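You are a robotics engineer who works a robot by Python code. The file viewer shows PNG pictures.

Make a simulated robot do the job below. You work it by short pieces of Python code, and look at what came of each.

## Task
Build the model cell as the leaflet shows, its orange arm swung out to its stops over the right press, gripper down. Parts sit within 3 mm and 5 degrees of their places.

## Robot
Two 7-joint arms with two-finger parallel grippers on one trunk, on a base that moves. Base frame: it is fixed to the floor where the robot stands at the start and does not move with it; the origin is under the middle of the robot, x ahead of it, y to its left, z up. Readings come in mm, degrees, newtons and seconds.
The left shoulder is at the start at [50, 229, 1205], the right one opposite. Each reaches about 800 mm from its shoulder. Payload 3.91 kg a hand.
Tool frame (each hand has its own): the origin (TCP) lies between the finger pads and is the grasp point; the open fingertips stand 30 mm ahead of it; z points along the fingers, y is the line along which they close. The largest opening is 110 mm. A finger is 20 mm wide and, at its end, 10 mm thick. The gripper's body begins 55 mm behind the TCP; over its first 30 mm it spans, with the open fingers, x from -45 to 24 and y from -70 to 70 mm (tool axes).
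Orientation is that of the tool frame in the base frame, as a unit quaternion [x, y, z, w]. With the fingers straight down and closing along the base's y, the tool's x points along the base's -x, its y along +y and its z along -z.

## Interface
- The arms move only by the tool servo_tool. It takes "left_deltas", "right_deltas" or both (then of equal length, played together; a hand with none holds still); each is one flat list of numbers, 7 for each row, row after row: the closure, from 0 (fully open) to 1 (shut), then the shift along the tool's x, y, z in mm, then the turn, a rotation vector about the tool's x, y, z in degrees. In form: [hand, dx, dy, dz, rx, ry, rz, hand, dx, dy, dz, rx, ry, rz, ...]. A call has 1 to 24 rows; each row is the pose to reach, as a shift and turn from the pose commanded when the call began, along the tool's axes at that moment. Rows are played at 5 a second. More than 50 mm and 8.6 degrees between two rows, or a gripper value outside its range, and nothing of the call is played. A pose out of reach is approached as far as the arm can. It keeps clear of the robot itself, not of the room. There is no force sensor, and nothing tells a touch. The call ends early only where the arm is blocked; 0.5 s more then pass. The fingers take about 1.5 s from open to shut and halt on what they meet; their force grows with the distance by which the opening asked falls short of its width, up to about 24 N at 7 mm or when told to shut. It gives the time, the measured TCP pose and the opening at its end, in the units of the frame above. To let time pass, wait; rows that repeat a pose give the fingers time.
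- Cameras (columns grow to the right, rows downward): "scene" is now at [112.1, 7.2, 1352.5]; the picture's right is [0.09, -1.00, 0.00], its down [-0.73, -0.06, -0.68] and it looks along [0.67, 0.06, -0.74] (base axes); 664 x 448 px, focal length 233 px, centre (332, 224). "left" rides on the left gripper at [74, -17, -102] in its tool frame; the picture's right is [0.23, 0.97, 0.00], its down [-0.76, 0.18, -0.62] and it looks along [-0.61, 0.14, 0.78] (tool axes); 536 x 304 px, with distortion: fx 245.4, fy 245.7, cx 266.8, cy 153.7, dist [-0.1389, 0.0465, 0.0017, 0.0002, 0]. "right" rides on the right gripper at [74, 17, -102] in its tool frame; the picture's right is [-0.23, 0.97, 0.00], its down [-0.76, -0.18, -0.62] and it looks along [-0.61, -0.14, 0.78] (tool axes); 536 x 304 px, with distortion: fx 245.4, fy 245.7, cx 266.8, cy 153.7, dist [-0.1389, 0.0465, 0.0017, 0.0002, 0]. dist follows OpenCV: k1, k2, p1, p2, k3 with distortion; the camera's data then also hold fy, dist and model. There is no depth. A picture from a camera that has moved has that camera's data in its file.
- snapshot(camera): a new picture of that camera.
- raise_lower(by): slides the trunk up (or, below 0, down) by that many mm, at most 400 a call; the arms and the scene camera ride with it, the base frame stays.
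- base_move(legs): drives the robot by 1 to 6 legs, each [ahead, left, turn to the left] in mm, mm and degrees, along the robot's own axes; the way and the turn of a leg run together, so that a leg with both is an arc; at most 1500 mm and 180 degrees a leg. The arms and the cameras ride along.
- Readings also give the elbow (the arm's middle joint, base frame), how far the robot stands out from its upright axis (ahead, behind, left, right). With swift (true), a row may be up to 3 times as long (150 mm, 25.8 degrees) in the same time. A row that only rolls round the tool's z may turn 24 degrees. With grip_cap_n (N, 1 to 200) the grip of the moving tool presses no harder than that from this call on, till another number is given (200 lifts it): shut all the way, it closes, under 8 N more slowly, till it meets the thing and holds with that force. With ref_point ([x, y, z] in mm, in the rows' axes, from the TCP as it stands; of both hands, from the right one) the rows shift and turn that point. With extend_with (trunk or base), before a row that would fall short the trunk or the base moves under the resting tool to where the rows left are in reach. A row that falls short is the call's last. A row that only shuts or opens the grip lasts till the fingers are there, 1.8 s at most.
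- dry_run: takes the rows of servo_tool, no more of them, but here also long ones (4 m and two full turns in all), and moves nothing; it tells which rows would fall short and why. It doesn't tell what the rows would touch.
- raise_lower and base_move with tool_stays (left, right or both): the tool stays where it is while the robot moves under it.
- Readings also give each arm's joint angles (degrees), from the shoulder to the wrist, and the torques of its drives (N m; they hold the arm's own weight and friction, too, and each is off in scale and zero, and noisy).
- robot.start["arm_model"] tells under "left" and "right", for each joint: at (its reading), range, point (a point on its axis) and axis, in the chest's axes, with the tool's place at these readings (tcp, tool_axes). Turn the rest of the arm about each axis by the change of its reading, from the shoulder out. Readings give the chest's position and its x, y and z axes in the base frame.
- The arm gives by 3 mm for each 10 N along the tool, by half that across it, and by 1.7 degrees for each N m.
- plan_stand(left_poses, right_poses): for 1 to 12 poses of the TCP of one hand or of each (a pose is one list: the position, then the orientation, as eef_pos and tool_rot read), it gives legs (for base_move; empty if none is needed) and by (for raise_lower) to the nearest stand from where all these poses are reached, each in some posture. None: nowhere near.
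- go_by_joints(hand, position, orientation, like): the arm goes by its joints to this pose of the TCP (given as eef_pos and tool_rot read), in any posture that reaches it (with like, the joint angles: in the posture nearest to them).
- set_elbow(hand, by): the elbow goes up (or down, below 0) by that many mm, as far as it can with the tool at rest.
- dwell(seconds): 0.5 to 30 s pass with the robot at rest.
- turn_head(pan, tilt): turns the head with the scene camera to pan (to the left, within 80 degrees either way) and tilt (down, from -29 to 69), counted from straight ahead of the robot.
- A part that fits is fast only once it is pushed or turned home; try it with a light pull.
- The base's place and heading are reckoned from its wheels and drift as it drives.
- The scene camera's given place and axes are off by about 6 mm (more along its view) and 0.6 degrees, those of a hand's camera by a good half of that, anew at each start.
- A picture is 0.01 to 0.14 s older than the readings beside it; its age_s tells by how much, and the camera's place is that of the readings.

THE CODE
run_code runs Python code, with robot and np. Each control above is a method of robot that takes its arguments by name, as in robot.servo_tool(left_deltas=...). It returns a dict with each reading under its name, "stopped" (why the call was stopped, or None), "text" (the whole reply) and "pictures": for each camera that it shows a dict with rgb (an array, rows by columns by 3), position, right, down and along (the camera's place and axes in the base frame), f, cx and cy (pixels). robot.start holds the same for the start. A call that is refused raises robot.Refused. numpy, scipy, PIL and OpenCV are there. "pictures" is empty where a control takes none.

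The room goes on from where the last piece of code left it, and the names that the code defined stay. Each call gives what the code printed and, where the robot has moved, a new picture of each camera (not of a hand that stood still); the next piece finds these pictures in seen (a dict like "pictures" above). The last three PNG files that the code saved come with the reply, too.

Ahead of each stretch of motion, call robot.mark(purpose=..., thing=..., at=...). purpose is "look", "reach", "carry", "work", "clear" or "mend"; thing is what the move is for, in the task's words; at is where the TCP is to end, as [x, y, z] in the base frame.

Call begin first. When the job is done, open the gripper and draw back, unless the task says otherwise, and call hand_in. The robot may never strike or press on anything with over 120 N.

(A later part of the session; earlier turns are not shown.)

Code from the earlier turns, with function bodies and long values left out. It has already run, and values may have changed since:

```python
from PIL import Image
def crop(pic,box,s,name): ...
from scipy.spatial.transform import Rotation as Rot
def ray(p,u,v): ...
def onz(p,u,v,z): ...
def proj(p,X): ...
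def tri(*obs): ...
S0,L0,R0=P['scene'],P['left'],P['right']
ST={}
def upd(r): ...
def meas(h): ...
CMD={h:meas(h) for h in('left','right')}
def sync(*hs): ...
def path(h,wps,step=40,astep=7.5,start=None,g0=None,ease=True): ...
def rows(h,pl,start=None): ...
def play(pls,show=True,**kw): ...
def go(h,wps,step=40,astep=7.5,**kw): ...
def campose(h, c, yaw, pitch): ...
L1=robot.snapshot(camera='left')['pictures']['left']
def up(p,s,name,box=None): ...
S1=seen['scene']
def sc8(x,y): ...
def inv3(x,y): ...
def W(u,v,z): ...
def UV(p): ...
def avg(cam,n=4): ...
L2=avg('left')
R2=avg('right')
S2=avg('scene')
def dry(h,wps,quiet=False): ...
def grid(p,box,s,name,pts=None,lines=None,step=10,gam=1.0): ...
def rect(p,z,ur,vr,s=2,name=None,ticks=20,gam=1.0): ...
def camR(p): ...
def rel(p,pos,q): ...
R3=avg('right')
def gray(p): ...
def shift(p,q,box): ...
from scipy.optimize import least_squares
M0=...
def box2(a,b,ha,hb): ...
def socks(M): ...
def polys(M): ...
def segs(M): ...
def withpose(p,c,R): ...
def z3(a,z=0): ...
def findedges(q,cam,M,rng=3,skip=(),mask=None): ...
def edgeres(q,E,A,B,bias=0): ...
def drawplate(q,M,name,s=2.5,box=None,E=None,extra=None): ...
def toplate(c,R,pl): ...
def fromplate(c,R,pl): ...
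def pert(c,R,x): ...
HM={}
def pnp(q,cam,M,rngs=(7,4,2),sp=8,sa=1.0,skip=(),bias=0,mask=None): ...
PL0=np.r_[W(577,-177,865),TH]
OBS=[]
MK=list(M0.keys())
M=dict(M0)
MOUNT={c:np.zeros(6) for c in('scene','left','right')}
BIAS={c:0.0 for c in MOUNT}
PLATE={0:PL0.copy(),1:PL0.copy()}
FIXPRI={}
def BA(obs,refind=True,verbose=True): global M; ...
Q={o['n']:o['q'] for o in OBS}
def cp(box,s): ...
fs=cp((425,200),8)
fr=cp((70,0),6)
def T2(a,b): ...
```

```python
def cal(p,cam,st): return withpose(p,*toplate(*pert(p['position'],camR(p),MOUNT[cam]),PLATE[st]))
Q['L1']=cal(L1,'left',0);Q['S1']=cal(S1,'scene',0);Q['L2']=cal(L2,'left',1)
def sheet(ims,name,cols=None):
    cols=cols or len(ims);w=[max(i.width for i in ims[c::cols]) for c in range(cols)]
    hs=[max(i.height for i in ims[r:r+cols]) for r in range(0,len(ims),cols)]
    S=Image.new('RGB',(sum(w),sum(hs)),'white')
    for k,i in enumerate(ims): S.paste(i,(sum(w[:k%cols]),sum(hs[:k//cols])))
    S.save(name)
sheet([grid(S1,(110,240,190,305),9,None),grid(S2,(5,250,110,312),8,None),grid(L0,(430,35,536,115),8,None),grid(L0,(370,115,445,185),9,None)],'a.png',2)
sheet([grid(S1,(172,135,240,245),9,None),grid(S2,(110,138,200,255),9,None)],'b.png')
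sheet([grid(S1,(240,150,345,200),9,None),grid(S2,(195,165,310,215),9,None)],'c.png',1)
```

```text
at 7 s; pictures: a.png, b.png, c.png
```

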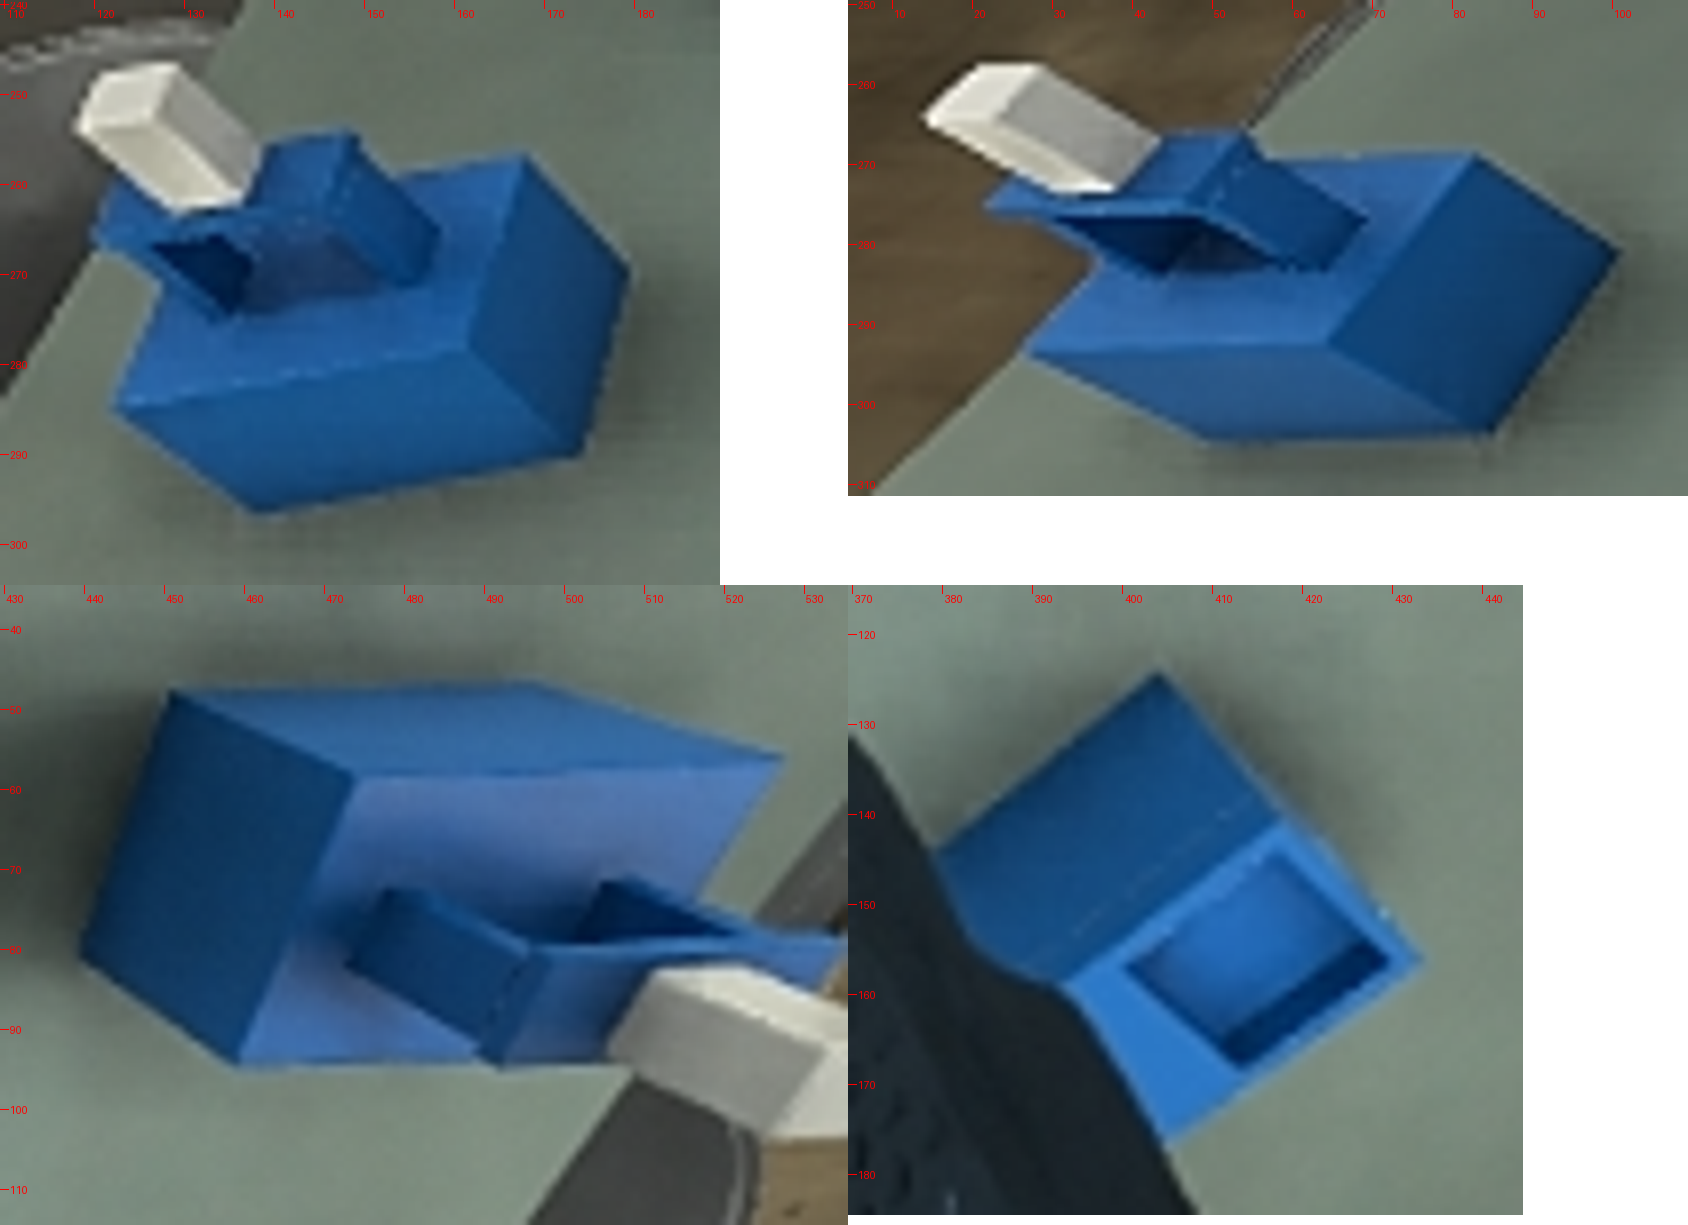

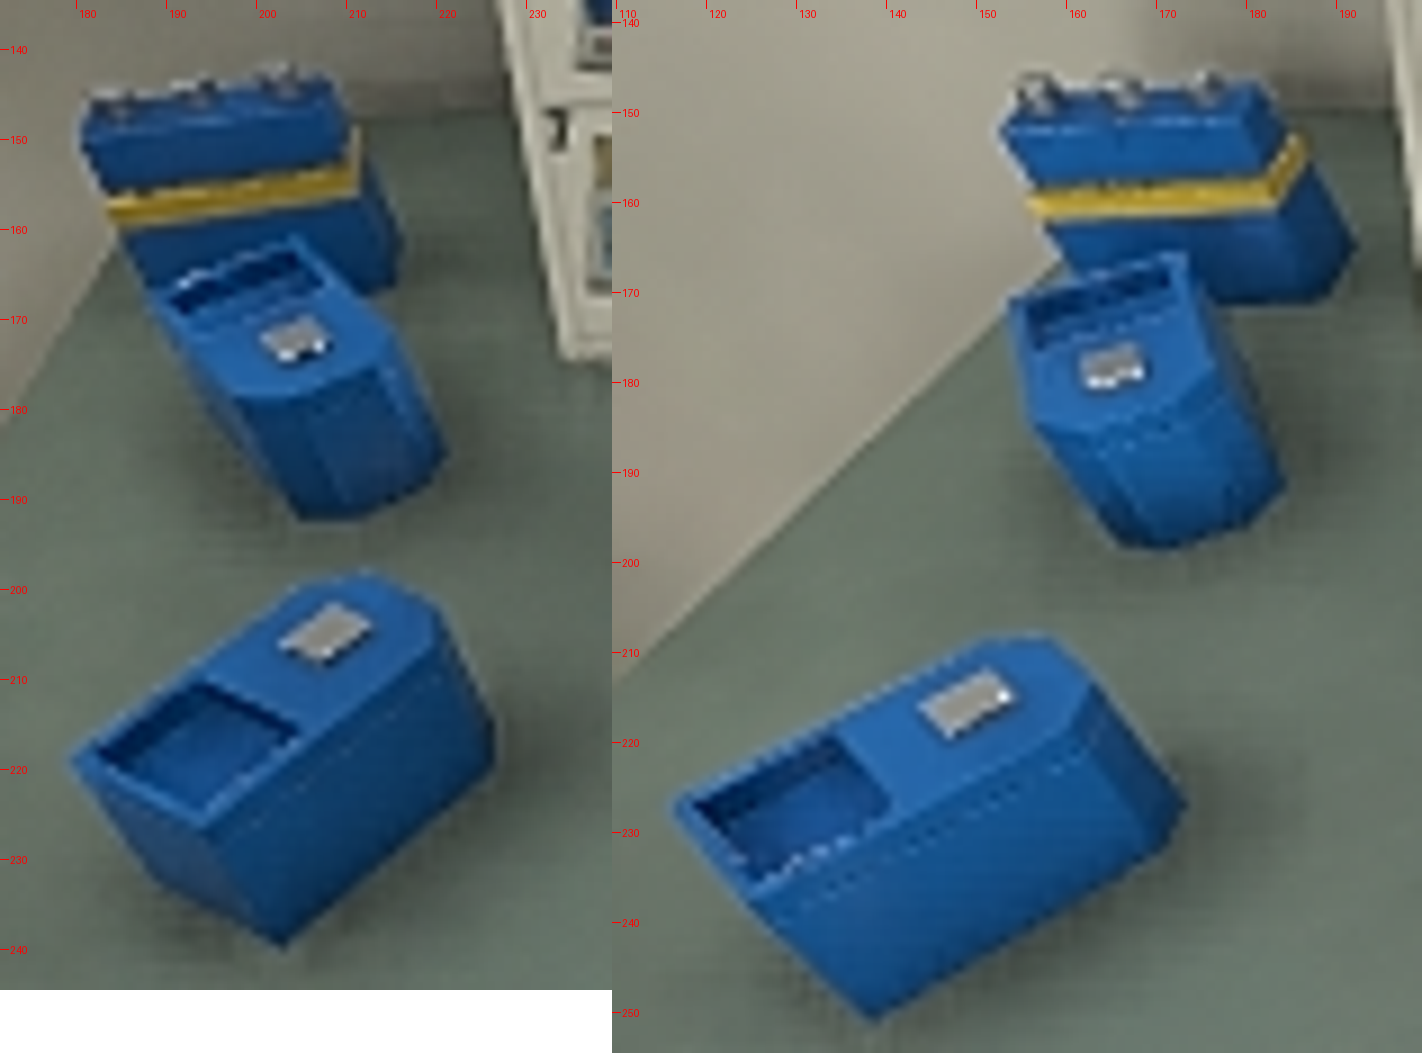

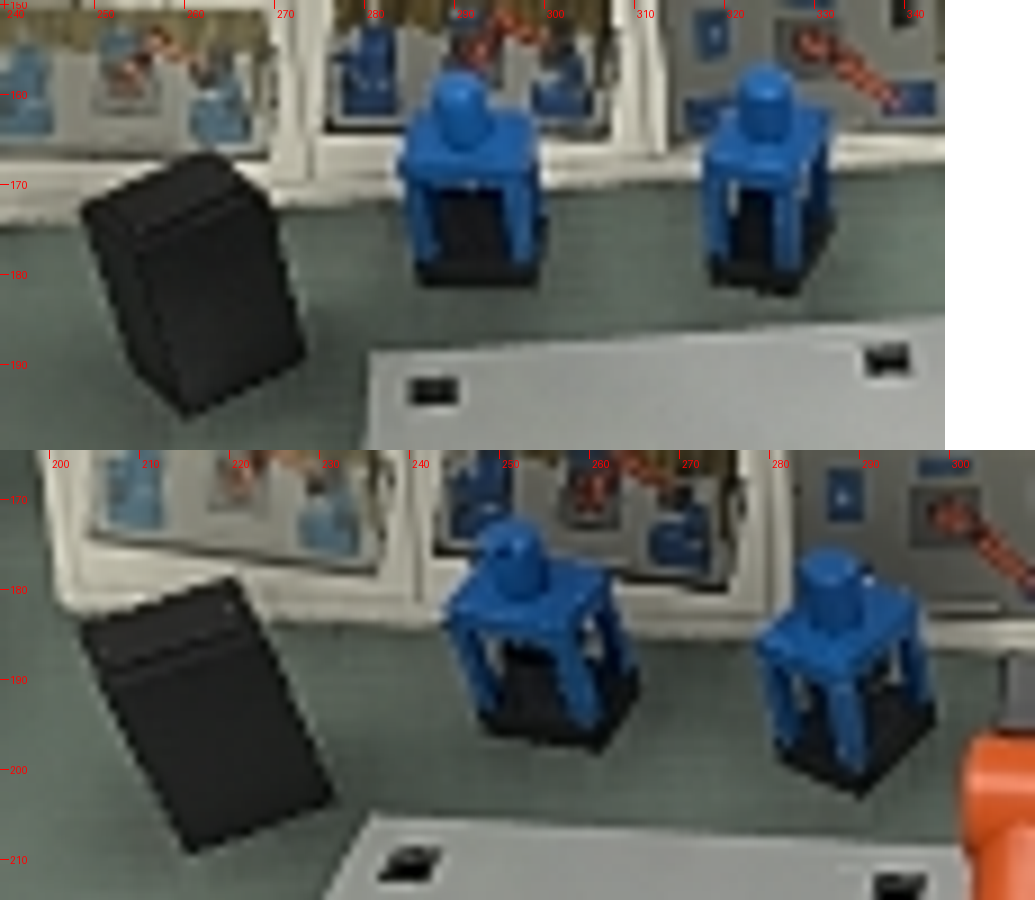

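```python
def cpo(box,s,off=(0,0)): return lambda x,y:(box[0]+(x-off[0])/s-.5,box[1]+(y-off[1])/s-.5)
def fitbox(obs,x0,pri=(1e3,1e3,1e3,20,20,30,5)):
    # x: a,b,yaw,hl,hw,h,z0 ; corner (sl,sw,top[,dl])
    def corner(x,c):
        l=c[0]*x[3]+(c[3] if len(c)>3 else 0);w=c[1]*x[4];t=np.radians(x[2])
        return np.array([x[0]+l*np.cos(t)-w*np.sin(t),x[1]+l*np.sin(t)+w*np.cos(t),x[6]+c[2]*x[5]])
    f=lambda x:np.r_[np.concatenate([(proj(q,corner(x,c))[0]-uv)/.4 for q,uv,c in obs]),(x-x0)/pri]
    s=least_squares(f,np.array(x0,float));print(s.x.round(1),'rms px',round(np.sqrt(np.mean(s.fun[:-7]**2))*.4,2));return s.x
f1=cpo((110,240),9);f2=cpo((5,250),8,(848,0));f3=cpo((430,35),8,(0,585))
cs=[(1,1,1),(-1,1,1),(-1,-1,1),(1,1,0),(-1,1,0),(-1,-1,0)]
ob=[(Q['S1'],f1(*p),c) for p,c in zip([(112,407),(468,348),(524,154),(256,516),(581,455),(631,273)],cs)]
ob+=[(Q['S2'],f2(*p),c) for p,c in zip([(1022,353),(1328,345),(1477,152),(1210,442),(1494,432),(1620,252)],cs)]
ob+=[(Q['L0'],f3(*p),c) for p,c in zip([(784,757),(355,775),(238,1066),(540,681),(170,690),(79,952)],cs)]
PART={}
PART['big']=fitbox(ob,[-170,550,100,38,28,55,-21])
f1=cpo((172,135),9);f2=cpo((110,138),9,(612,0));f3=cpo((370,115),9,(848,585))
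ob=[(Q['S1'],f1(69,760),(-1,1,1)),(Q['S1'],f1(205,828),(-1,-1,1)),(Q['S1'],f1(283,950),(-1,-1,0)),(Q['S1'],f1(495,765),(1,-1,0,-14)),
(Q['S2'],f2(670,805),(-1,1,1)),(Q['S2'],f2(752,900),(-1,-1,1)),(Q['S2'],f2(874,1022),(-1,-1,0)),(Q['S2'],f2(1163,848),(1,-1,0,-14)),
(Q['L0'],f3(1287,812),(-1,-1,1)),(Q['L0'],f3(1424,960),(-1,1,1)),(Q['L0'],f3(1160,672),(-1,-1,0))]
PART['b1']=fitbox(ob,[0,480,-35,50.5,29,60,-21],(1e3,1e3,1e3,1,1,30,5))
ob=[(Q['S1'],f1(147,292),(-1,-1,1)),(Q['S1'],f1(296,235),(-1,1,1)),(Q['S1'],f1(302,520),(1,-1,0,-14)),(Q['S1'],f1(447,458),(1,1,0,-14)),
(Q['S2'],f2(1007,302),(-1,-1,1)),(Q['S2'],f2(1184,252),(-1,1,1)),(Q['S2'],f2(1120,547),(1,-1,0,-14)),(Q['S2'],f2(1285,487),(1,1,0,-14))]
PART['b2']=fitbox(ob,[190,520,200,50.5,29,PART['b1'][5],-21],(1e3,1e3,1e3,1,1,1,1))
ob=[(Q['S1'],f1(107,206),(1,1,1)),(Q['S1'],f1(355,167),(-1,1,1)),(Q['S1'],f1(360,128),(-1,-1,1)),(Q['S1'],f1(397,288),(-1,1,0)),(Q['S1'],f1(403,238),(-1,-1,0)),
(Q['S2'],f2(1028,198),(1,1,1)),(Q['S2'],f2(1270,190),(-1,1,1)),(Q['S2'],f2(1300,135),(-1,-1,1)),(Q['S2'],f2(1322,303),(-1,1,0)),(Q['S2'],f2(1357,245),(-1,-1,0))]
PART['sh']=fitbox(ob,[340,580,100,45.5,19.5,60,-21],(1e3,1e3,1e3,2,2,30,1))
f1=cpo((240,150),9);f2=cpo((195,165),9,(0,450))
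ob=[(Q['S1'],f1(188,420),(1,1,0)),(Q['S1'],f1(306,355),(-1,1,0)),(Q['S1'],f1(133,375),(1,-1,0)),(Q['S1'],f1(80,205),(1,-1,1)),(Q['S1'],f1(208,150),(-1,-1,1)),(Q['S1'],f1(133,240),(1,1,1)),
(Q['S2'],f2(192,855),(1,1,0)),(Q['S2'],f2(336,800),(-1,1,0)),(Q['S2'],f2(78,622),(1,-1,1)),(Q['S2'],f2(232,577),(-1,-1,1))]
PART['cab']=fitbox(ob,[150,340,130,25.5,19.5,80,-21],(1e3,1e3,1e3,5,5,30,1))
ob=[(Q['S1'],f1(416,286),(1,1,0)),(Q['S1'],f1(536,286),(-1,1,0)),(Q['S1'],f1(400,165),(1,1,1)),(Q['S1'],f1(535,165),(-1,1,1)),(Q['S1'],f1(535,112),(-1,-1,1)),
(Q['S2'],f2(480,735),(1,1,0)),(Q['S2'],f2(602,752),(-1,1,0)),(Q['S2'],f2(640,697),(-1,-1,0)),(Q['S2'],f2(445,610),(1,1,1)),(Q['S2'],f2(570,622),(-1,1,1)),(Q['S2'],f2(610,568),(-1,-1,1))]
PART['h1']=fitbox(ob,[230,240,80,22,20,55,-21],(1e3,1e3,1e3,9,9,30,1))
ob=[(Q['S1'],f1(710,285),(1,1,0)),(Q['S1'],f1(795,296),(-1,1,0)),(Q['S1'],f1(835,228),(-1,-1,0)),(Q['S1'],f1(700,155),(1,1,1)),(Q['S1'],f1(792,166),(-1,1,1)),(Q['S1'],f1(832,108),(-1,-1,1)),
(Q['S2'],f2(775,768),(1,1,0)),(Q['S2'],f2(860,798),(-1,1,0)),(Q['S2'],f2(936,720),(-1,-1,0)),(Q['S2'],f2(757,640),(1,1,1)),(Q['S2'],f2(838,668),(-1,1,1)),(Q['S2'],f2(918,595),(-1,-1,1))]
PART['h2']=fitbox(ob,[230,120,60,20,22,55,-21],(1e3,1e3,1e3,9,9,30,1))
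print('white top',tri((Q['S1'],*cpo((110,240),9)(128,92)),(Q['S2'],*cpo((5,250),8,(848,0))(982,92)),(Q['L0'],*cpo((430,35),8,(0,585))(850,1093))))
print('table FL',onz(Q['S1'],92,317,-21),'RL',onz(Q['S1'],185,161,-21),'front',onz(Q['S2'],300,347,-21))
```

```text
[-142.7  546.1   96.9   39.    28.3   55.2  -22. ] rms px 0.27
[ 41.8 475.4 -34.   51.1  29.5  55.2 -22.5] rms px 0.34
[242.3 529.  217.2  51.2  29.   55.7 -21.4] rms px 0.29
[361.9 579.   99.5  46.1  19.5  53.  -20.9] rms px 0.32
[185.8 331.1 127.9  25.6  17.7  76.5 -21.8] rms px 0.29
[239.2 231.9  83.7  24.1  16.6  56.7 -20.7] rms px 0.4
[231.2 118.4  66.7  17.9  23.6  57.9 -20.7] rms px 0.27
white top (array([-142.8,  544.4,  110. ]), [0.1, 0.3, 0.3])
table FL [-214.94  658.45  -21.  ] RL [401.92 661.97 -21.  ] front [-211.83    2.94  -21.  ]
at 7 s; pictures: none, as the robot has not moved
```

```python
STN=1
def tR(yaw,tilt=0,roll=0):
    t=np.radians(yaw);x=np.array([np.cos(t),np.sin(t),0]);z=np.array([0,0,-1.]);R=Rot.from_matrix(np.c_[x,np.cross(z,x),z])
    return R*Rot.from_euler('y',tilt,degrees=True)*Rot.from_euler('x',roll,degrees=True)   # tilt>0: fingers lean toward the tool's +x
def B_(p,R): return fromplate(np.array(p,float),R,PLATE[STN])
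def wp(p,R,g=None):
    c,Rb=B_(p,R);return (c,Rb,g)
def cmdP(h): return toplate(*CMD[h],PLATE[STN])
def measP(h): return toplate(*meas(h),PLATE[STN])
def G(w): return 1-w/110.
def mark(purpose,thing,p): robot.mark(purpose=purpose,thing=thing,at=[round(float(v),1) for v in B_(p,Rot.identity())[0]])
POSTS=[np.array([-121.2+.12*i,-339.7-45.7*i,99.]) for i in range(5)]
wl=[wp((190,190,220),tR(180,-22),0),wp((-60,247,290),tR(180.5),0)]
wr=[wp((-121,-340,175),tR(90),G(42))]
print(dry('left',wl),dry('right',wr))
def ps(h,poses):
    return robot.plan_stand(**{h+'_poses':[list(map(float,np.r_[c,R.as_quat()])) for c,R,_ in poses]})
r=ps('right',[wp((135.6,246,90),tR(90)),wp((-121,-522,84),tR(90)),wp((102,-429,65),tR(90))]);print(r['text'])
```

```text
every row is in reach
every row is in reach
True True
legs: [[0.0, 75.0, 0.0], [0.0, 0.0, 60.0]]
by: -100.0
at 7 s; pictures: scene
```

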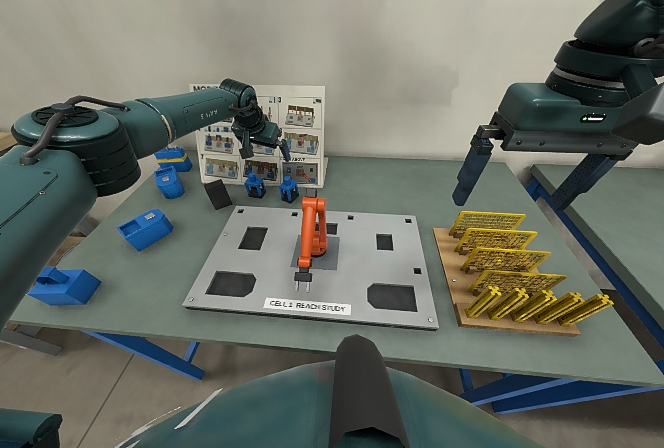

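```python
mark('reach','fence post',(-121,-340,175))
r=play({'left':path('left',wl,45),'right':path('right',wr)})
def addobs(cam,name,n=3,skip=(),mask=None,keep=True,rngs=(4,2)):
    p=avg(cam,n);c,R=p['position'],camR(p);sp=1.0
    if cam!='scene':
        tp,tr=meas(cam);c2=tp+tr.apply(NOMP[cam]);R2_=tr*NOMR[cam]
        c=.3*c+.7*c2;R=R*Rot.from_rotvec(.5*(R.inv()*R2_).as_rotvec());sp=.6
    p=withpose(p,c,R);q0=cal(p,cam,STN)
    q,E,res,x=pnp(q0,cam,M,rngs,sp=1.5,sa=.25,skip=skip,bias=BIAS[cam],mask=mask)
    print(name,cam,'edges',len(E),'med',np.median(abs(res)).round(2) if len(E) else None,'dpos(plate)',q['position']-q0['position'],'drot',x[3:])
    o=dict(n=name,p=p,cam=cam,st=STN,q=q,E=E,c=c,R=R,sp=sp,skip=skip)
    if mask is not None:o['mask']=mask
    if keep and len(E)>40: OBS.append(o)
    Q[name]=q;return q
NOMP={'left':np.array([73.6,-17,-102.]),'right':np.array([73.6,17,-102.])}
NOMR={'left':Rot.from_rotvec(np.radians([-32.48,-25.79,73.72])),'right':Rot.from_rotvec(np.radians([-27.40,-34.48,98.69]))}
q=addobs('right','R4');addobs('left','L4');addobs('scene','S4')
grid(q,(100,0,436,230),4,'a.png',pts=proj(q,POSTS))
```

```text
left at [ 497.4  163.3 1152.3] err [ 0.2 -1.  -0.7] ang 0.44 w 109.7 j [124.3, 66.6, -105.5, 107.6, -72.1, 101.3, -138.6] t 10.2
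right at [ 540.2 -425.6 1037.7] err [ 0.1 -1.3 -0.3] ang 0.26 w 42.6 j [88.1, 69.7, -82.6, 130.8, -86.6, 94.7, -28.3] t 10.2
R4 right edges 0 med None dpos(plate) [0. 0. 0.] drot [0. 0. 0.]
L4 left edges 314 med 0.09 dpos(plate) [-1.68  6.51  0.65] drot [-0.02 -0.02 -0.03]
S4 scene edges 666 med 0.1 dpos(plate) [-0.14 -0.28  0.01] drot [ 0.   -0.04  0.04]
at 10 s; pictures: scene, right, left, a.png
```

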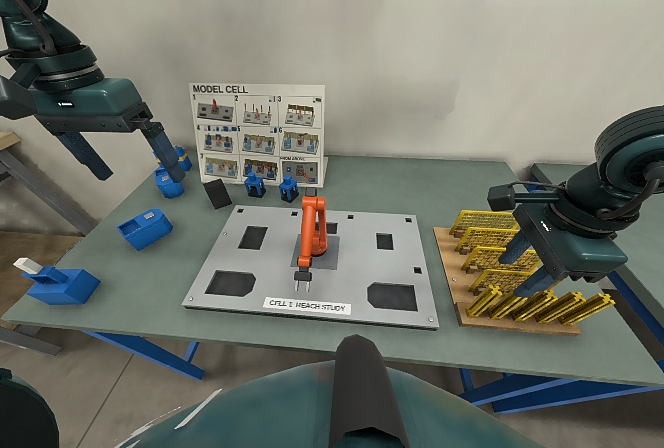

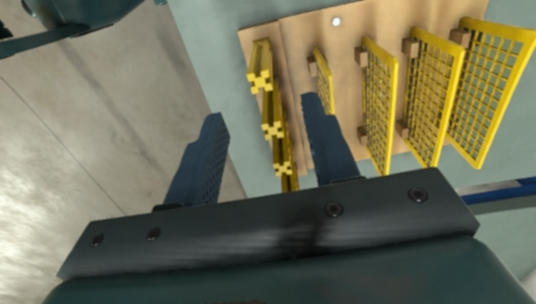

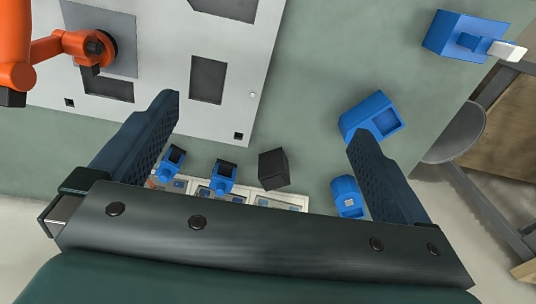

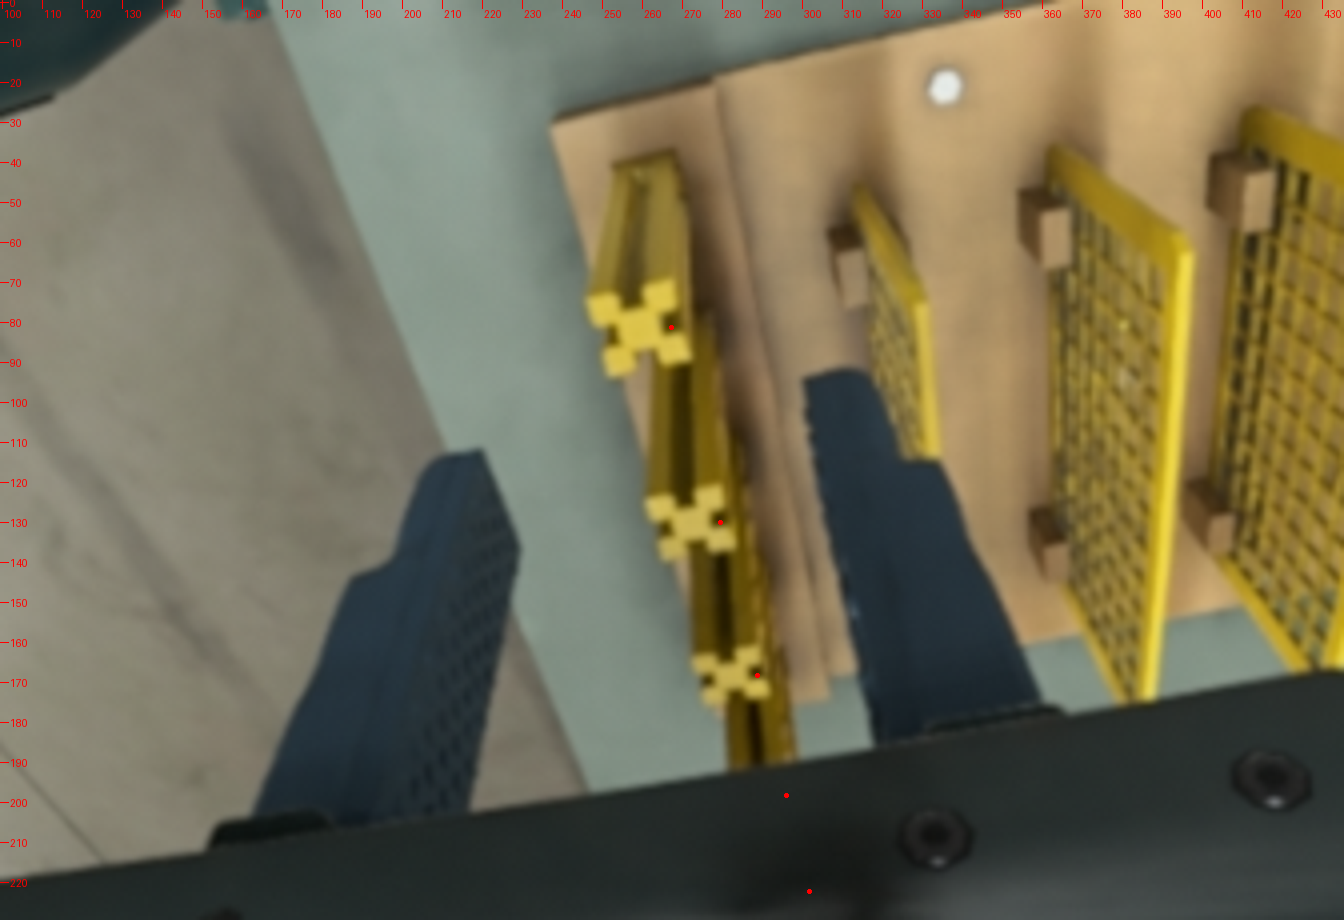

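```python
R4=Q['R4'];L4=Q['L4']
sheet([grid(R4,(195,100,245,150),14,None,gam=.6),grid(R4,(285,80,335,130),14,None,gam=.6),grid(R3,(150,112,200,162),14,None,gam=.6),grid(R3,(340,70,390,120),14,None,gam=.6)],'a.png',2)
sheet([grid(L4,(145,78,195,128),14,None,gam=.6),grid(L4,(335,118,385,168),14,None,gam=.6),grid(L2,(145,78,195,128),14,None,gam=.6),grid(L2,(335,118,385,168),14,None,gam=.6)],'b.png',2)
grid(R4,(230,10,440,190),7,'c.png')
```

```text
at 10 s; pictures: a.png, b.png, c.png
```

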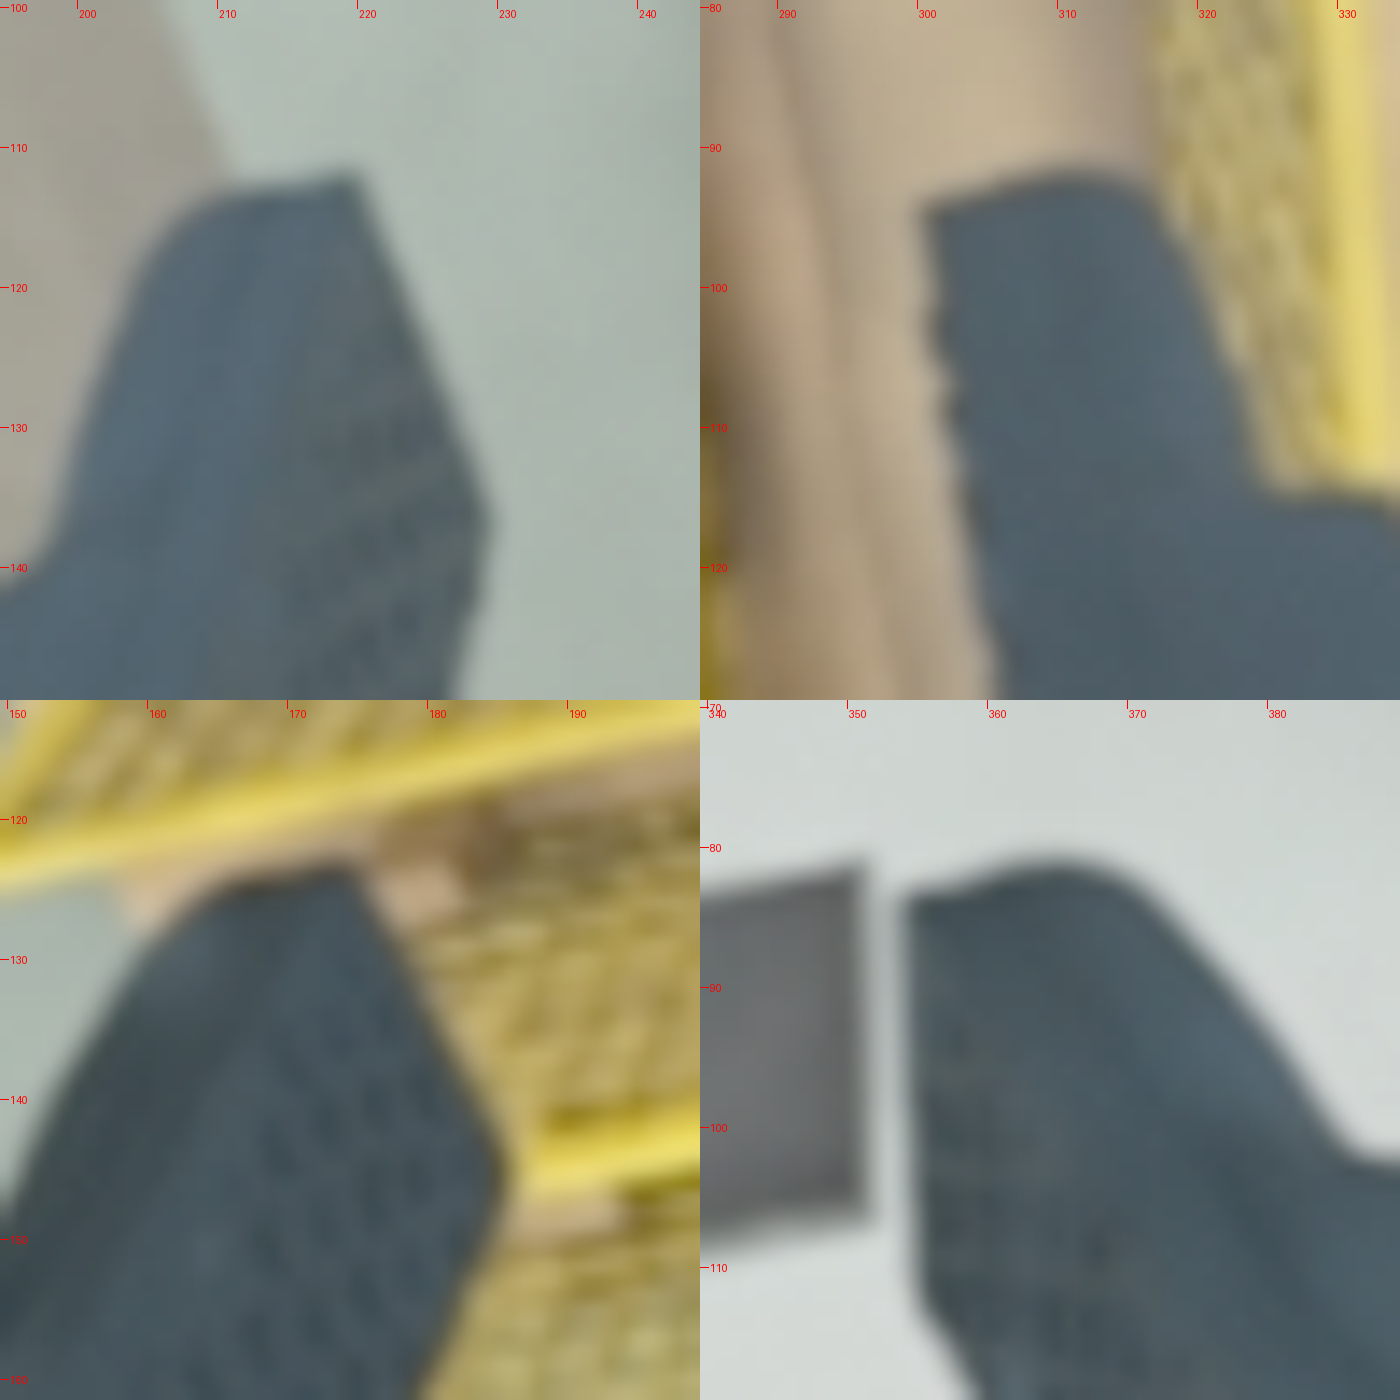

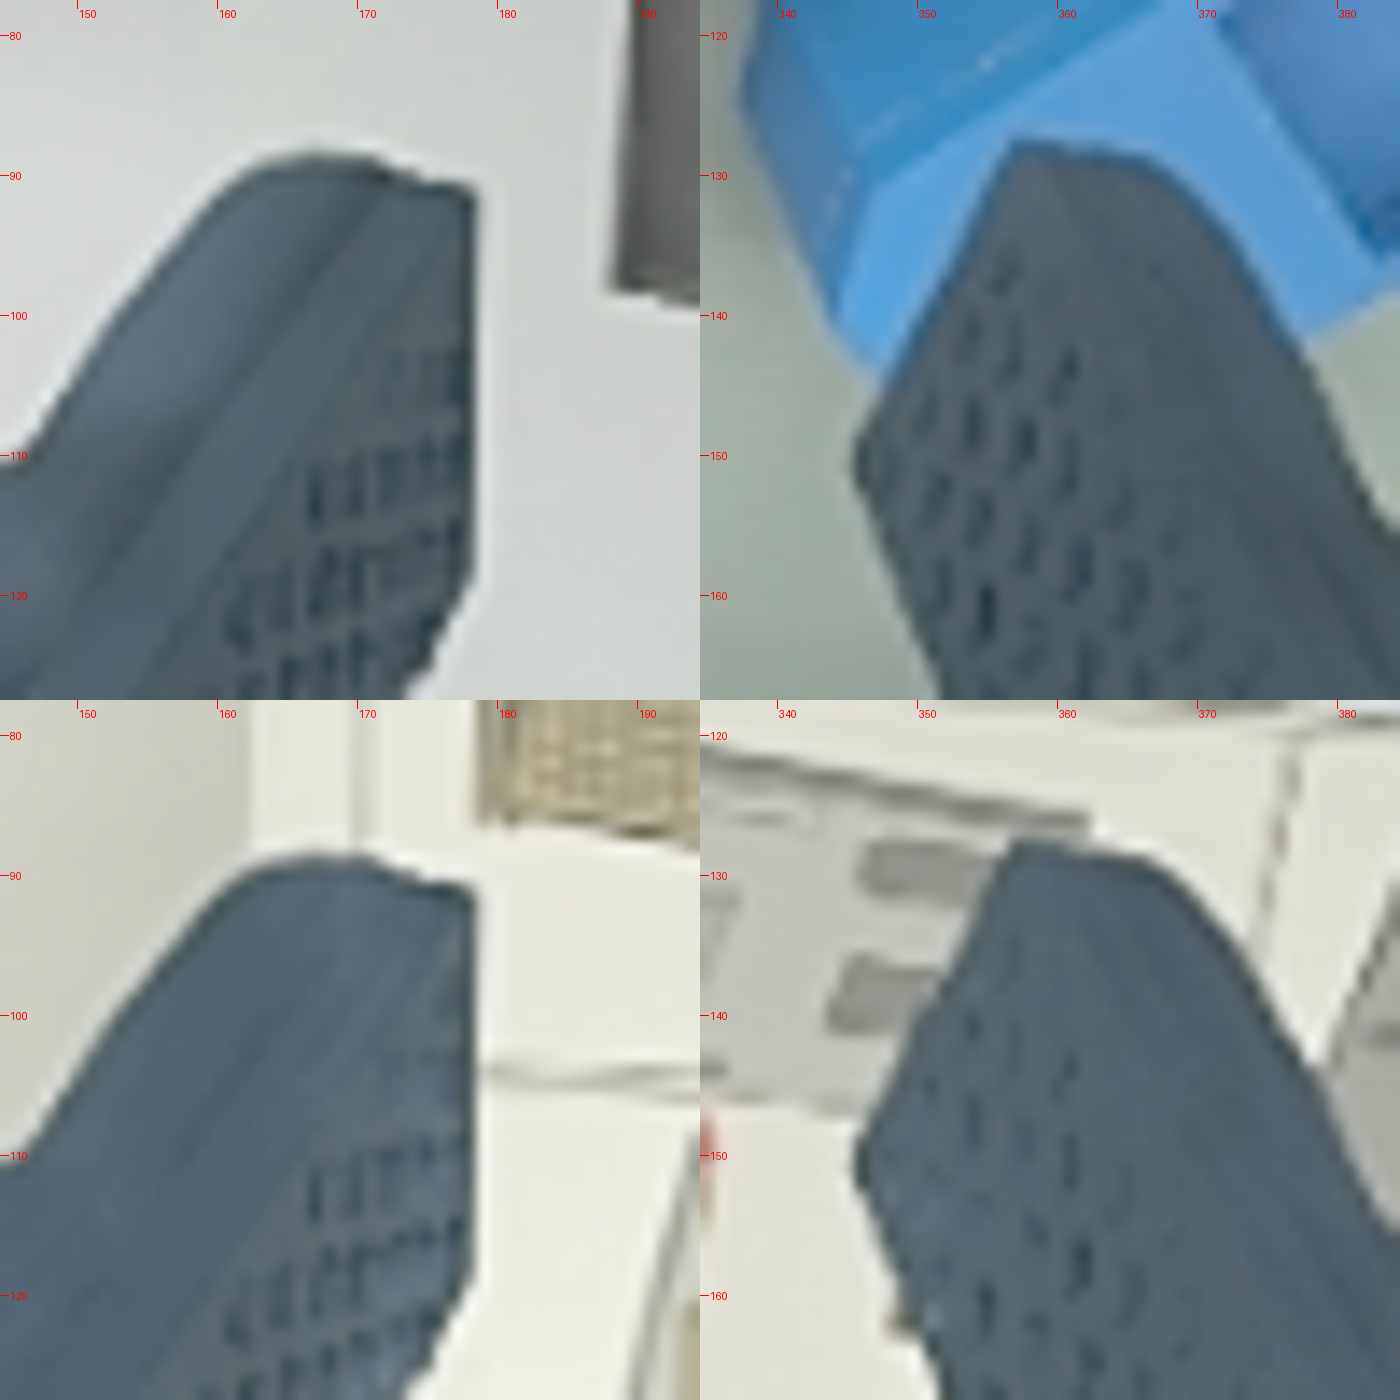

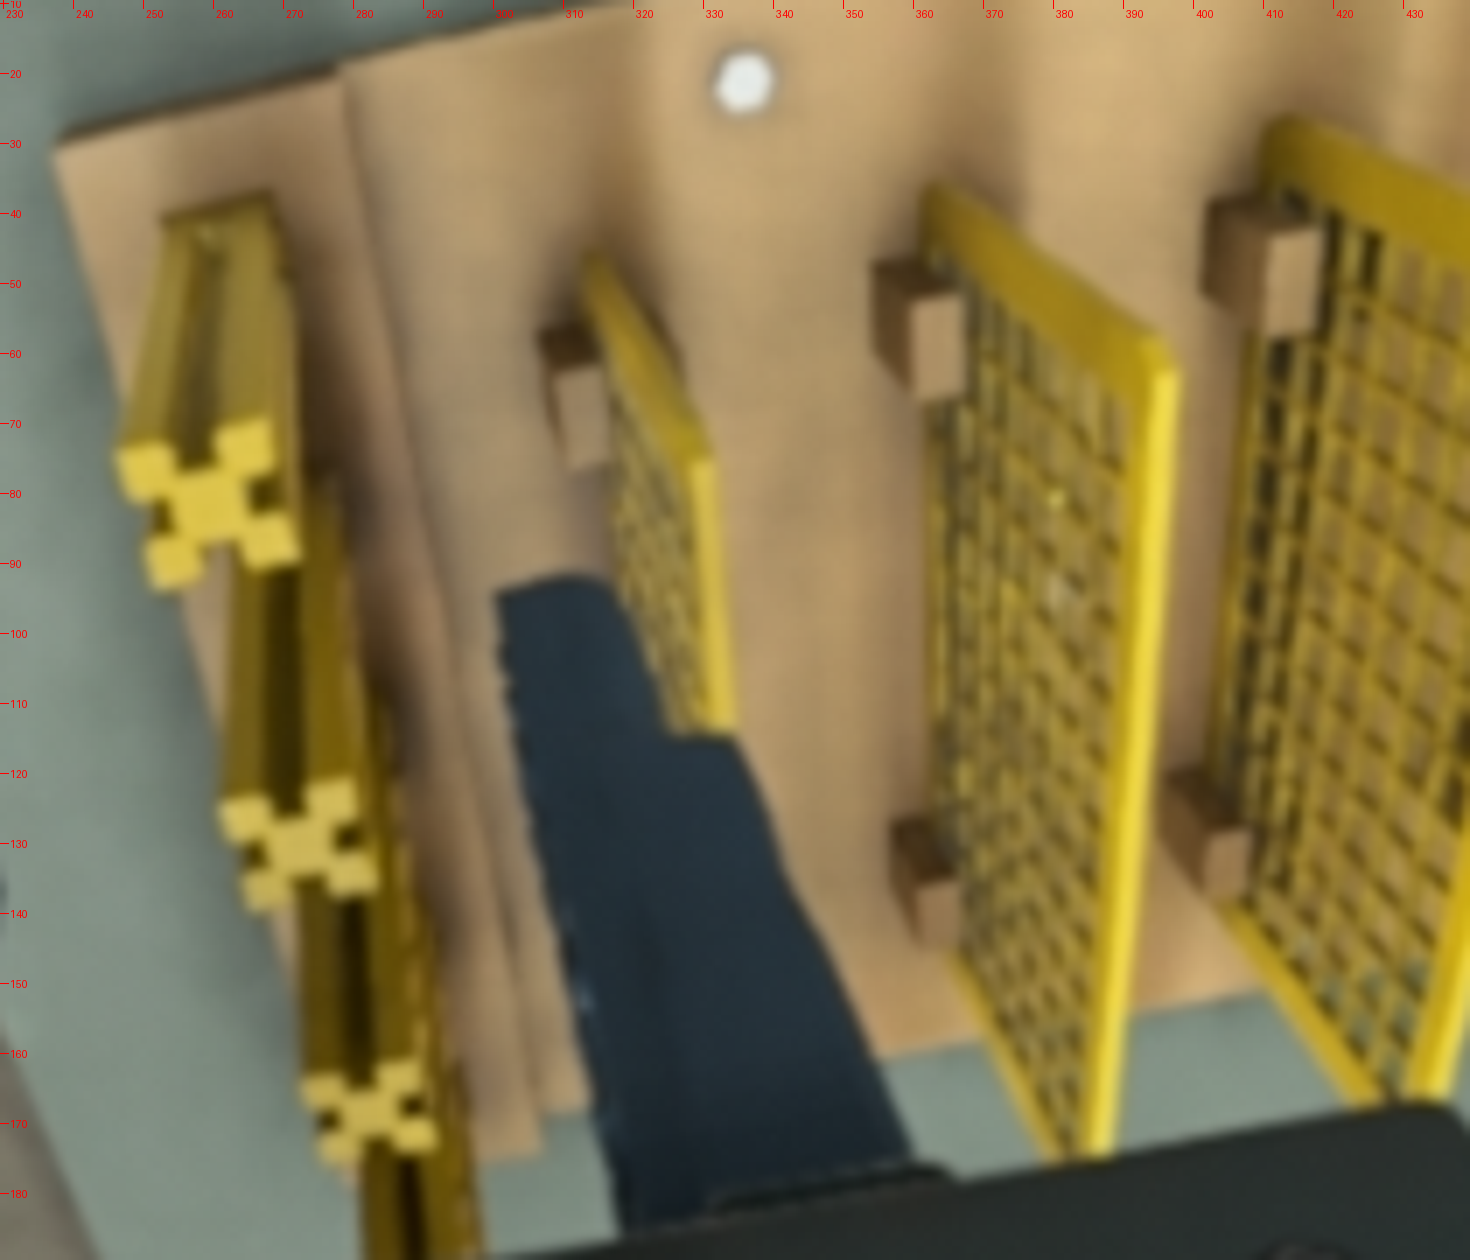

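```python
FING={'right':[((1,-21.3),(219.9,111.3)),((-1,-21.3),(229.7,136.3)),((1,21.3),(299.9,93.9)),((1,-55),(174.9,122.2)),((-1,-55),(186.4,144.8)),((1,55),(353.7,83.0)),((-1,55),(354.7,111.3))],
'left':[((1,-55),(178.5,90.8)),((-1,-55),(178.4,118.9)),((1,55),(356.7,127.0)),((-1,55),(345.1,150.3))]}
def camtool(h,m=None): return pert(NOMP[h],NOMR[h],MOUNT[h] if m is None else m)
def fres(h,m,hx=10,z=30,dy=0):
    q=withpose(R4,*camtool(h,m))
    return np.concatenate([proj(q,[sx*hx,y+np.sign(y)*dy,z])[0]-uv for (sx,y),uv in FING[h]])
f=lambda x:np.r_[fres('right',x[:6],*x[12:])/.3,fres('left',x[6:12],*x[12:])/.3,x[:12]/([2,2,3.5,.25,.25,.25]*2),(x[12:]-[10,30,0])/[1,1,.5]]
s=least_squares(f,np.r_[np.zeros(12),10,30,0]);print(s.x,s.fun[:22]*.3)
print(camtool('right',s.x[:6])[0],camtool('left',s.x[6:12])[0])
```

```text
[  2.91   0.72  -8.23  -0.05  -0.15   0.26  -1.15  -2.53 -10.28   0.19  -0.12   0.29  10.03  30.9    4.29] [ 0.79 -0.23  0.76 -0.31 -0.6   0.09 -0.9  -0.21 -0.11  0.41  0.08  0.11  0.01  0.16  0.16  0.21 -0.29 -0.34  0.17  0.28 -0.06 -0.22]
[  77.39   20.86 -108.89] [  81.49  -20.03 -108.47]
at 10 s; pictures: none, as the robot has not moved
```

```python
for h in FING:
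    for m in (np.zeros(6),MOUNT[h]):
        q=withpose(R4,*camtool(h,m))
        print(h,[onz(q,*uv,30)[:2].round(1).tolist() for _,uv in FING[h]])
r=robot.dry_run(right_deltas=[G(42),0,0,0,0,0,0]);print(r['text'], ST['right_width'])
```

```text
right [[9.9, -27.1], [-9.1, -27.1], [10.2, 22.0], [9.5, -57.9], [-8.9, -58.1], [10.4, 53.5], [-8.4, 53.6]]
right [[7.8, -28.5], [-11.5, -28.5], [8.0, 21.3], [7.4, -59.7], [-11.2, -60.0], [8.3, 53.0], [-10.8, 53.1]]
left [[5.2, -54.1], [-14.2, -53.7], [5.9, 58.3], [-13.5, 58.8]]
left [[8.2, -53.2], [-11.3, -52.8], [8.9, 59.6], [-10.6, 60.1]]
every row is in reach 42.6
at 10 s; pictures: scene
```

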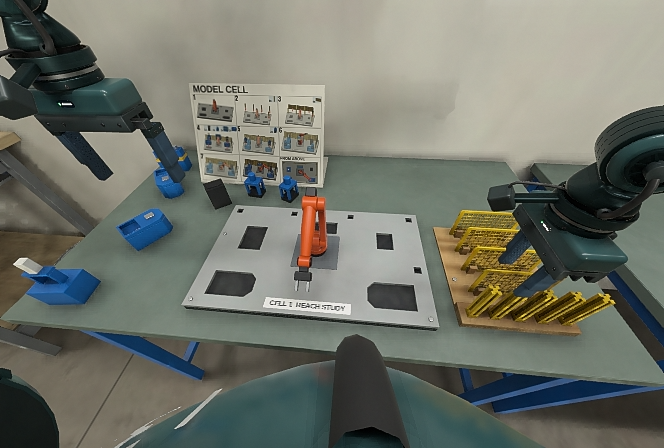

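```python
def fmid(h):
    def f(m):
        q=withpose(R4,*camtool(h,m));X=np.array([onz(q,*uv,30) for _,uv in FING[h]])[-4:]
        return np.r_[X[:,0].mean()/.6,X[:,1].mean()/.3,(X[2:,1].mean()-X[:2,1].mean()-111.5)/1.2]
    return f
FIXPRI={h:fmid(h) for h in FING}
TRK={}
f4=cpo((230,10),7);f0=cpo((340,130),4)
for i,(a,b,c,d) in enumerate(zip([(560,720),(775,740),(997,760),(1217,775),(1440,793)],[(853,184),(647,243),(455,301),(277,360),(112,412)],[(208,505),(298,846),(370,1113),None,None],[(775,338),(848,333),(920,328),(993,322),(1070,317)])):
    TRK['post%d'%i]=[('S2',*fs(*a),.5),('R2',*fr(*b),.3),('S0',*f0(*d),.8)]+([('R4',*f4(*c),.3)] if c else [])
TRK['screw']=[('S2',*fs(233,637),.4),('R2',*fr(1045,392),.3),('R4',*f4(745,82),.3),('S0',*f0(591,366),.5),('R0',520/2.5-.5,411/2.5-.5,.5)]
pR4=withpose(R4,*fromplate(R4['position'],camR(R4),PLATE[1]))
tp,tr=meas('right');OBS.append(dict(n='R4',p=R4,cam='right',st=1,q=R4,E=np.zeros((0,7)),c=tp+tr.apply(NOMP['right']),R=tr*NOMR['right'],sp=.6,noedge=True))
XT={}
def BA(obs,refind=True,verbose=True):
    global M
    sts=sorted({o['st'] for o in obs});cams=['scene','left','right'];nm=len(MK);on={o['n']:o for o in obs}
    if refind:
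        for o in obs:
            if not o.get('noedge'): o['E']=findedges(o['q'],o['cam'],M,2,o.get('skip',()),o.get('mask',HM[o['cam']]))
    tk=[k for k,v in TRK.items() if sum(t[0] in on for t in v)>1]
    X0=[tri(*[(on[t[0]]['q'],t[1],t[2]) for t in TRK[k] if t[0] in on])[0] for k in tk]
    x0=np.r_[[M[k] for k in MK],np.concatenate([MOUNT[c] for c in cams]),[BIAS[c] for c in cams],np.concatenate([PLATE[s] for s in sts]),np.ravel(X0),np.zeros(6*len(obs))]
    i1=nm+21;it_=i1+4*len(sts);i2=it_+3*len(tk)
    base=[(o['q']['position'].copy(),camR(o['q'])) for o in obs]
    def parts(x):
        Mx=dict(zip(MK,x[:nm]));A,B,_=segs(Mx);out=[]
        for j,o in enumerate(obs):
            ci=cams.index(o['cam']);c,R=pert(*base[j],x[i2+6*j:i2+6*j+6]);q=withpose(o['q'],c,R)
            e=edgeres(q,o['E'],A,B,x[nm+18+ci])/.4 if len(o['E']) else np.zeros(0)
            e=np.sign(e)*np.sqrt(2*(np.sqrt(1+(e*2)**2)-1))/2
            tt=[(proj(q,x[it_+3*k:it_+3*k+3])[0]-t[1:3])/t[3] for k,kk in enumerate(tk) for t in TRK[kk] if t[0]==o['n']]
            pl=x[i1+4*sts.index(o['st']):][:4]
            cn,Rn=toplate(*pert(o['c'],o['R'],x[nm+6*ci:nm+6*ci+6]),pl)
            out.append(np.r_[e,np.ravel(tt),(c-cn)/o['sp'],np.degrees((Rn.inv()*R).as_rotvec())/.12])
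        pr=[(x[:nm]-[M0[k] for k in MK])/4,x[nm+18:nm+21]/.15]
        for ci,c in enumerate(cams):
            m=x[nm+6*ci:nm+6*ci+6];pr.append(m/([3.5,3.5,7,.4,.4,.4] if c=='scene' else [2.5,2.5,3.5,.25,.25,.25]))
            if c in FIXPRI: pr.append(FIXPRI[c](m))
        P_=x[i1:it_].reshape(-1,4)
        pr.append((np.diff(P_,axis=0)/[8,8,.4,.7]).ravel())
        out.append(np.concatenate(pr));return out
    from scipy.sparse import lil_matrix
    ps=parts(x0);S=lil_matrix((sum(map(len,ps)),len(x0)));k=0
    for j,p_ in enumerate(ps):
        S[k:k+len(p_),:i2]=1
        if j<len(obs): S[k:k+len(p_),i2+6*j:i2+6*j+6]=1
        k+=len(p_)
    from scipy.optimize._numdiff import approx_derivative,group_columns
    S=S.tocsr();grp=group_columns(S);F=lambda x:np.concatenate(parts(x));x=x0
    for it in range(6):
        J=approx_derivative(F,x,method='2-point',abs_step=1e-4,sparsity=(S,grp));H=(J.T@J).toarray();dx=-np.linalg.solve(H,J.T@F(x));x=x+dx
        if abs(dx).max()<.02: break
    sd=np.sqrt(np.diag(np.linalg.inv(H)))
    M=dict(zip(MK,x[:nm]))
    for ci,c in enumerate(cams): MOUNT[c]=x[nm+6*ci:nm+6*ci+6];BIAS[c]=x[nm+18+ci]
    for k,s in enumerate(sts): PLATE[s]=x[i1+4*k:i1+4*k+4]
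    ps=parts(x)
    for j,o in enumerate(obs):
        o['q']=withpose(o['q'],*pert(*base[j],x[i2+6*j:i2+6*j+6]));Q[o['n']]=o['q'];ne=len(o['E'])
        if verbose: print(o['n'],ne,'med',round(np.median(abs(ps[j][:ne]))*.4,2) if ne else 0,'trk',abs(ps[j][ne:-6]).max().round(1) if len(ps[j])>ne+6 else '','dpos',ps[j][-6:-3]*o['sp'],'drot',ps[j][-3:]*.12)
    print({k:round(float(v),1) for k,v in M.items()})
    for ci,c in enumerate(cams): print(c,MOUNT[c],'sd',sd[nm+6*ci:nm+6*ci+6],'bias',round(BIAS[c],2),FIXPRI[c](MOUNT[c]) if c in FIXPRI else '')
    for k,s in enumerate(sts): print('plate',s,PLATE[s],sd[i1+4*k:i1+4*k+4])
    for k,kk in enumerate(tk): XT[kk]=x[it_+3*k:it_+3*k+3]
    if verbose: print(XT)
BA(OBS)
```

```text
S0 606 med 0.11 trk 1.0 dpos [ 0.35  0.24 -0.36] drot [ 0.02  0.01 -0.  ]
L0 506 med 0.07 trk  dpos [-0.26  0.03 -0.29] drot [0.01 0.06 0.02]
R0 461 med 0.06 trk 0.5 dpos [-0.03 -0.39  0.86] drot [-0.01 -0.1  -0.06]
S2 665 med 0.1 trk 1.2 dpos [ 0.32 -0.41 -0.1 ] drot [-0.01 -0.01  0.02]
R2 341 med 0.06 trk 0.8 dpos [-0.2  -0.13 -1.38] drot [ 0.03 -0.05 -0.  ]
S3 668 med 0.1 trk  dpos [-0.16  0.01  0.26] drot [ 0.   -0.    0.01]
R3 341 med 0.06 trk  dpos [-0.02  0.31  0.76] drot [-0.08  0.01  0.05]
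L4 314 med 0.08 trk  dpos [-0.26  0.38  0.14] drot [-0.01  0.02  0.02]
S4 666 med 0.1 trk  dpos [-0.06 -0.14  0.04] drot [ 0.   -0.01  0.03]
R4 0 med 0 trk 0.4 dpos [ 0.29 -0.21 -0.06] drot [-0.01  0.06  0.05]
{'hA': 154.4, 'hB': 262.4, 'sa': 132.5, 'sp': 160.2, 'sw': 7.9, 'big_a': 38.5, 'big_b': 170.4, 'big_ha': 39.6, 'big_hb': 28.4, 'sh_a': 87.6, 'sh_b': 0.3, 'sh_ha': 21.4, 'sh_hb': 45.6, 'cab_a': 53.1, 'cab_b': -170.2, 'cab_ha': 27.0, 'cab_hb': 20.3, 'pl_a': -95.6, 'pl_b': 175.6, 'pr_a': -95.7, 'pr_b': -175.2, 'p_ha': 29.7, 'p_hb': 50.6, 'p_c': 14.4, 'ap_a': 7.8, 'ap_b': 0.2, 'ap_ha': 50.4, 'ap_hb': 55.4, 'lb_a': -132.7, 'lb_b': 0.1, 'lb_ha': 11.1, 'lb_hb': 90.5}
scene [ 3.4  -1.87 17.81  0.2  -0.13  0.7 ] sd [0.87 0.84 0.98 0.07 0.1  0.1 ] bias -0.02 
left [-1.39 -3.67 -2.43  0.02  0.06  0.13] sd [0.41 0.52 1.03 0.1  0.11 0.11] bias -0.0 [0.27 0.43 0.51]
right [ 3.3  -0.49  0.25 -0.24 -0.35  0.16] sd [0.37 0.5  0.89 0.08 0.1  0.1 ] bias -0.11 [-0.2   0.02 -0.04]
plate 0 [591.84 -65.89 870.73   9.96] [1.78 0.91 1.32 0.12]
plate 1 [596.62 -72.65 870.77   9.9 ] [1.64 0.59 1.3  0.11]
{'post0': array([-118.05, -332.04,   96.28]), 'post1': array([-118.09, -376.33,   95.77]), 'post2': array([-117.99, -421.21,   94.86]), 'post3': array([-117.39, -466.45,   93.72]), 'post4': array([-117.88, -510.22,   94.28]), 'screw': array([ -35.66, -325.61,  -14.14])}
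at 10 s; pictures: none, as the robot has not moved
```

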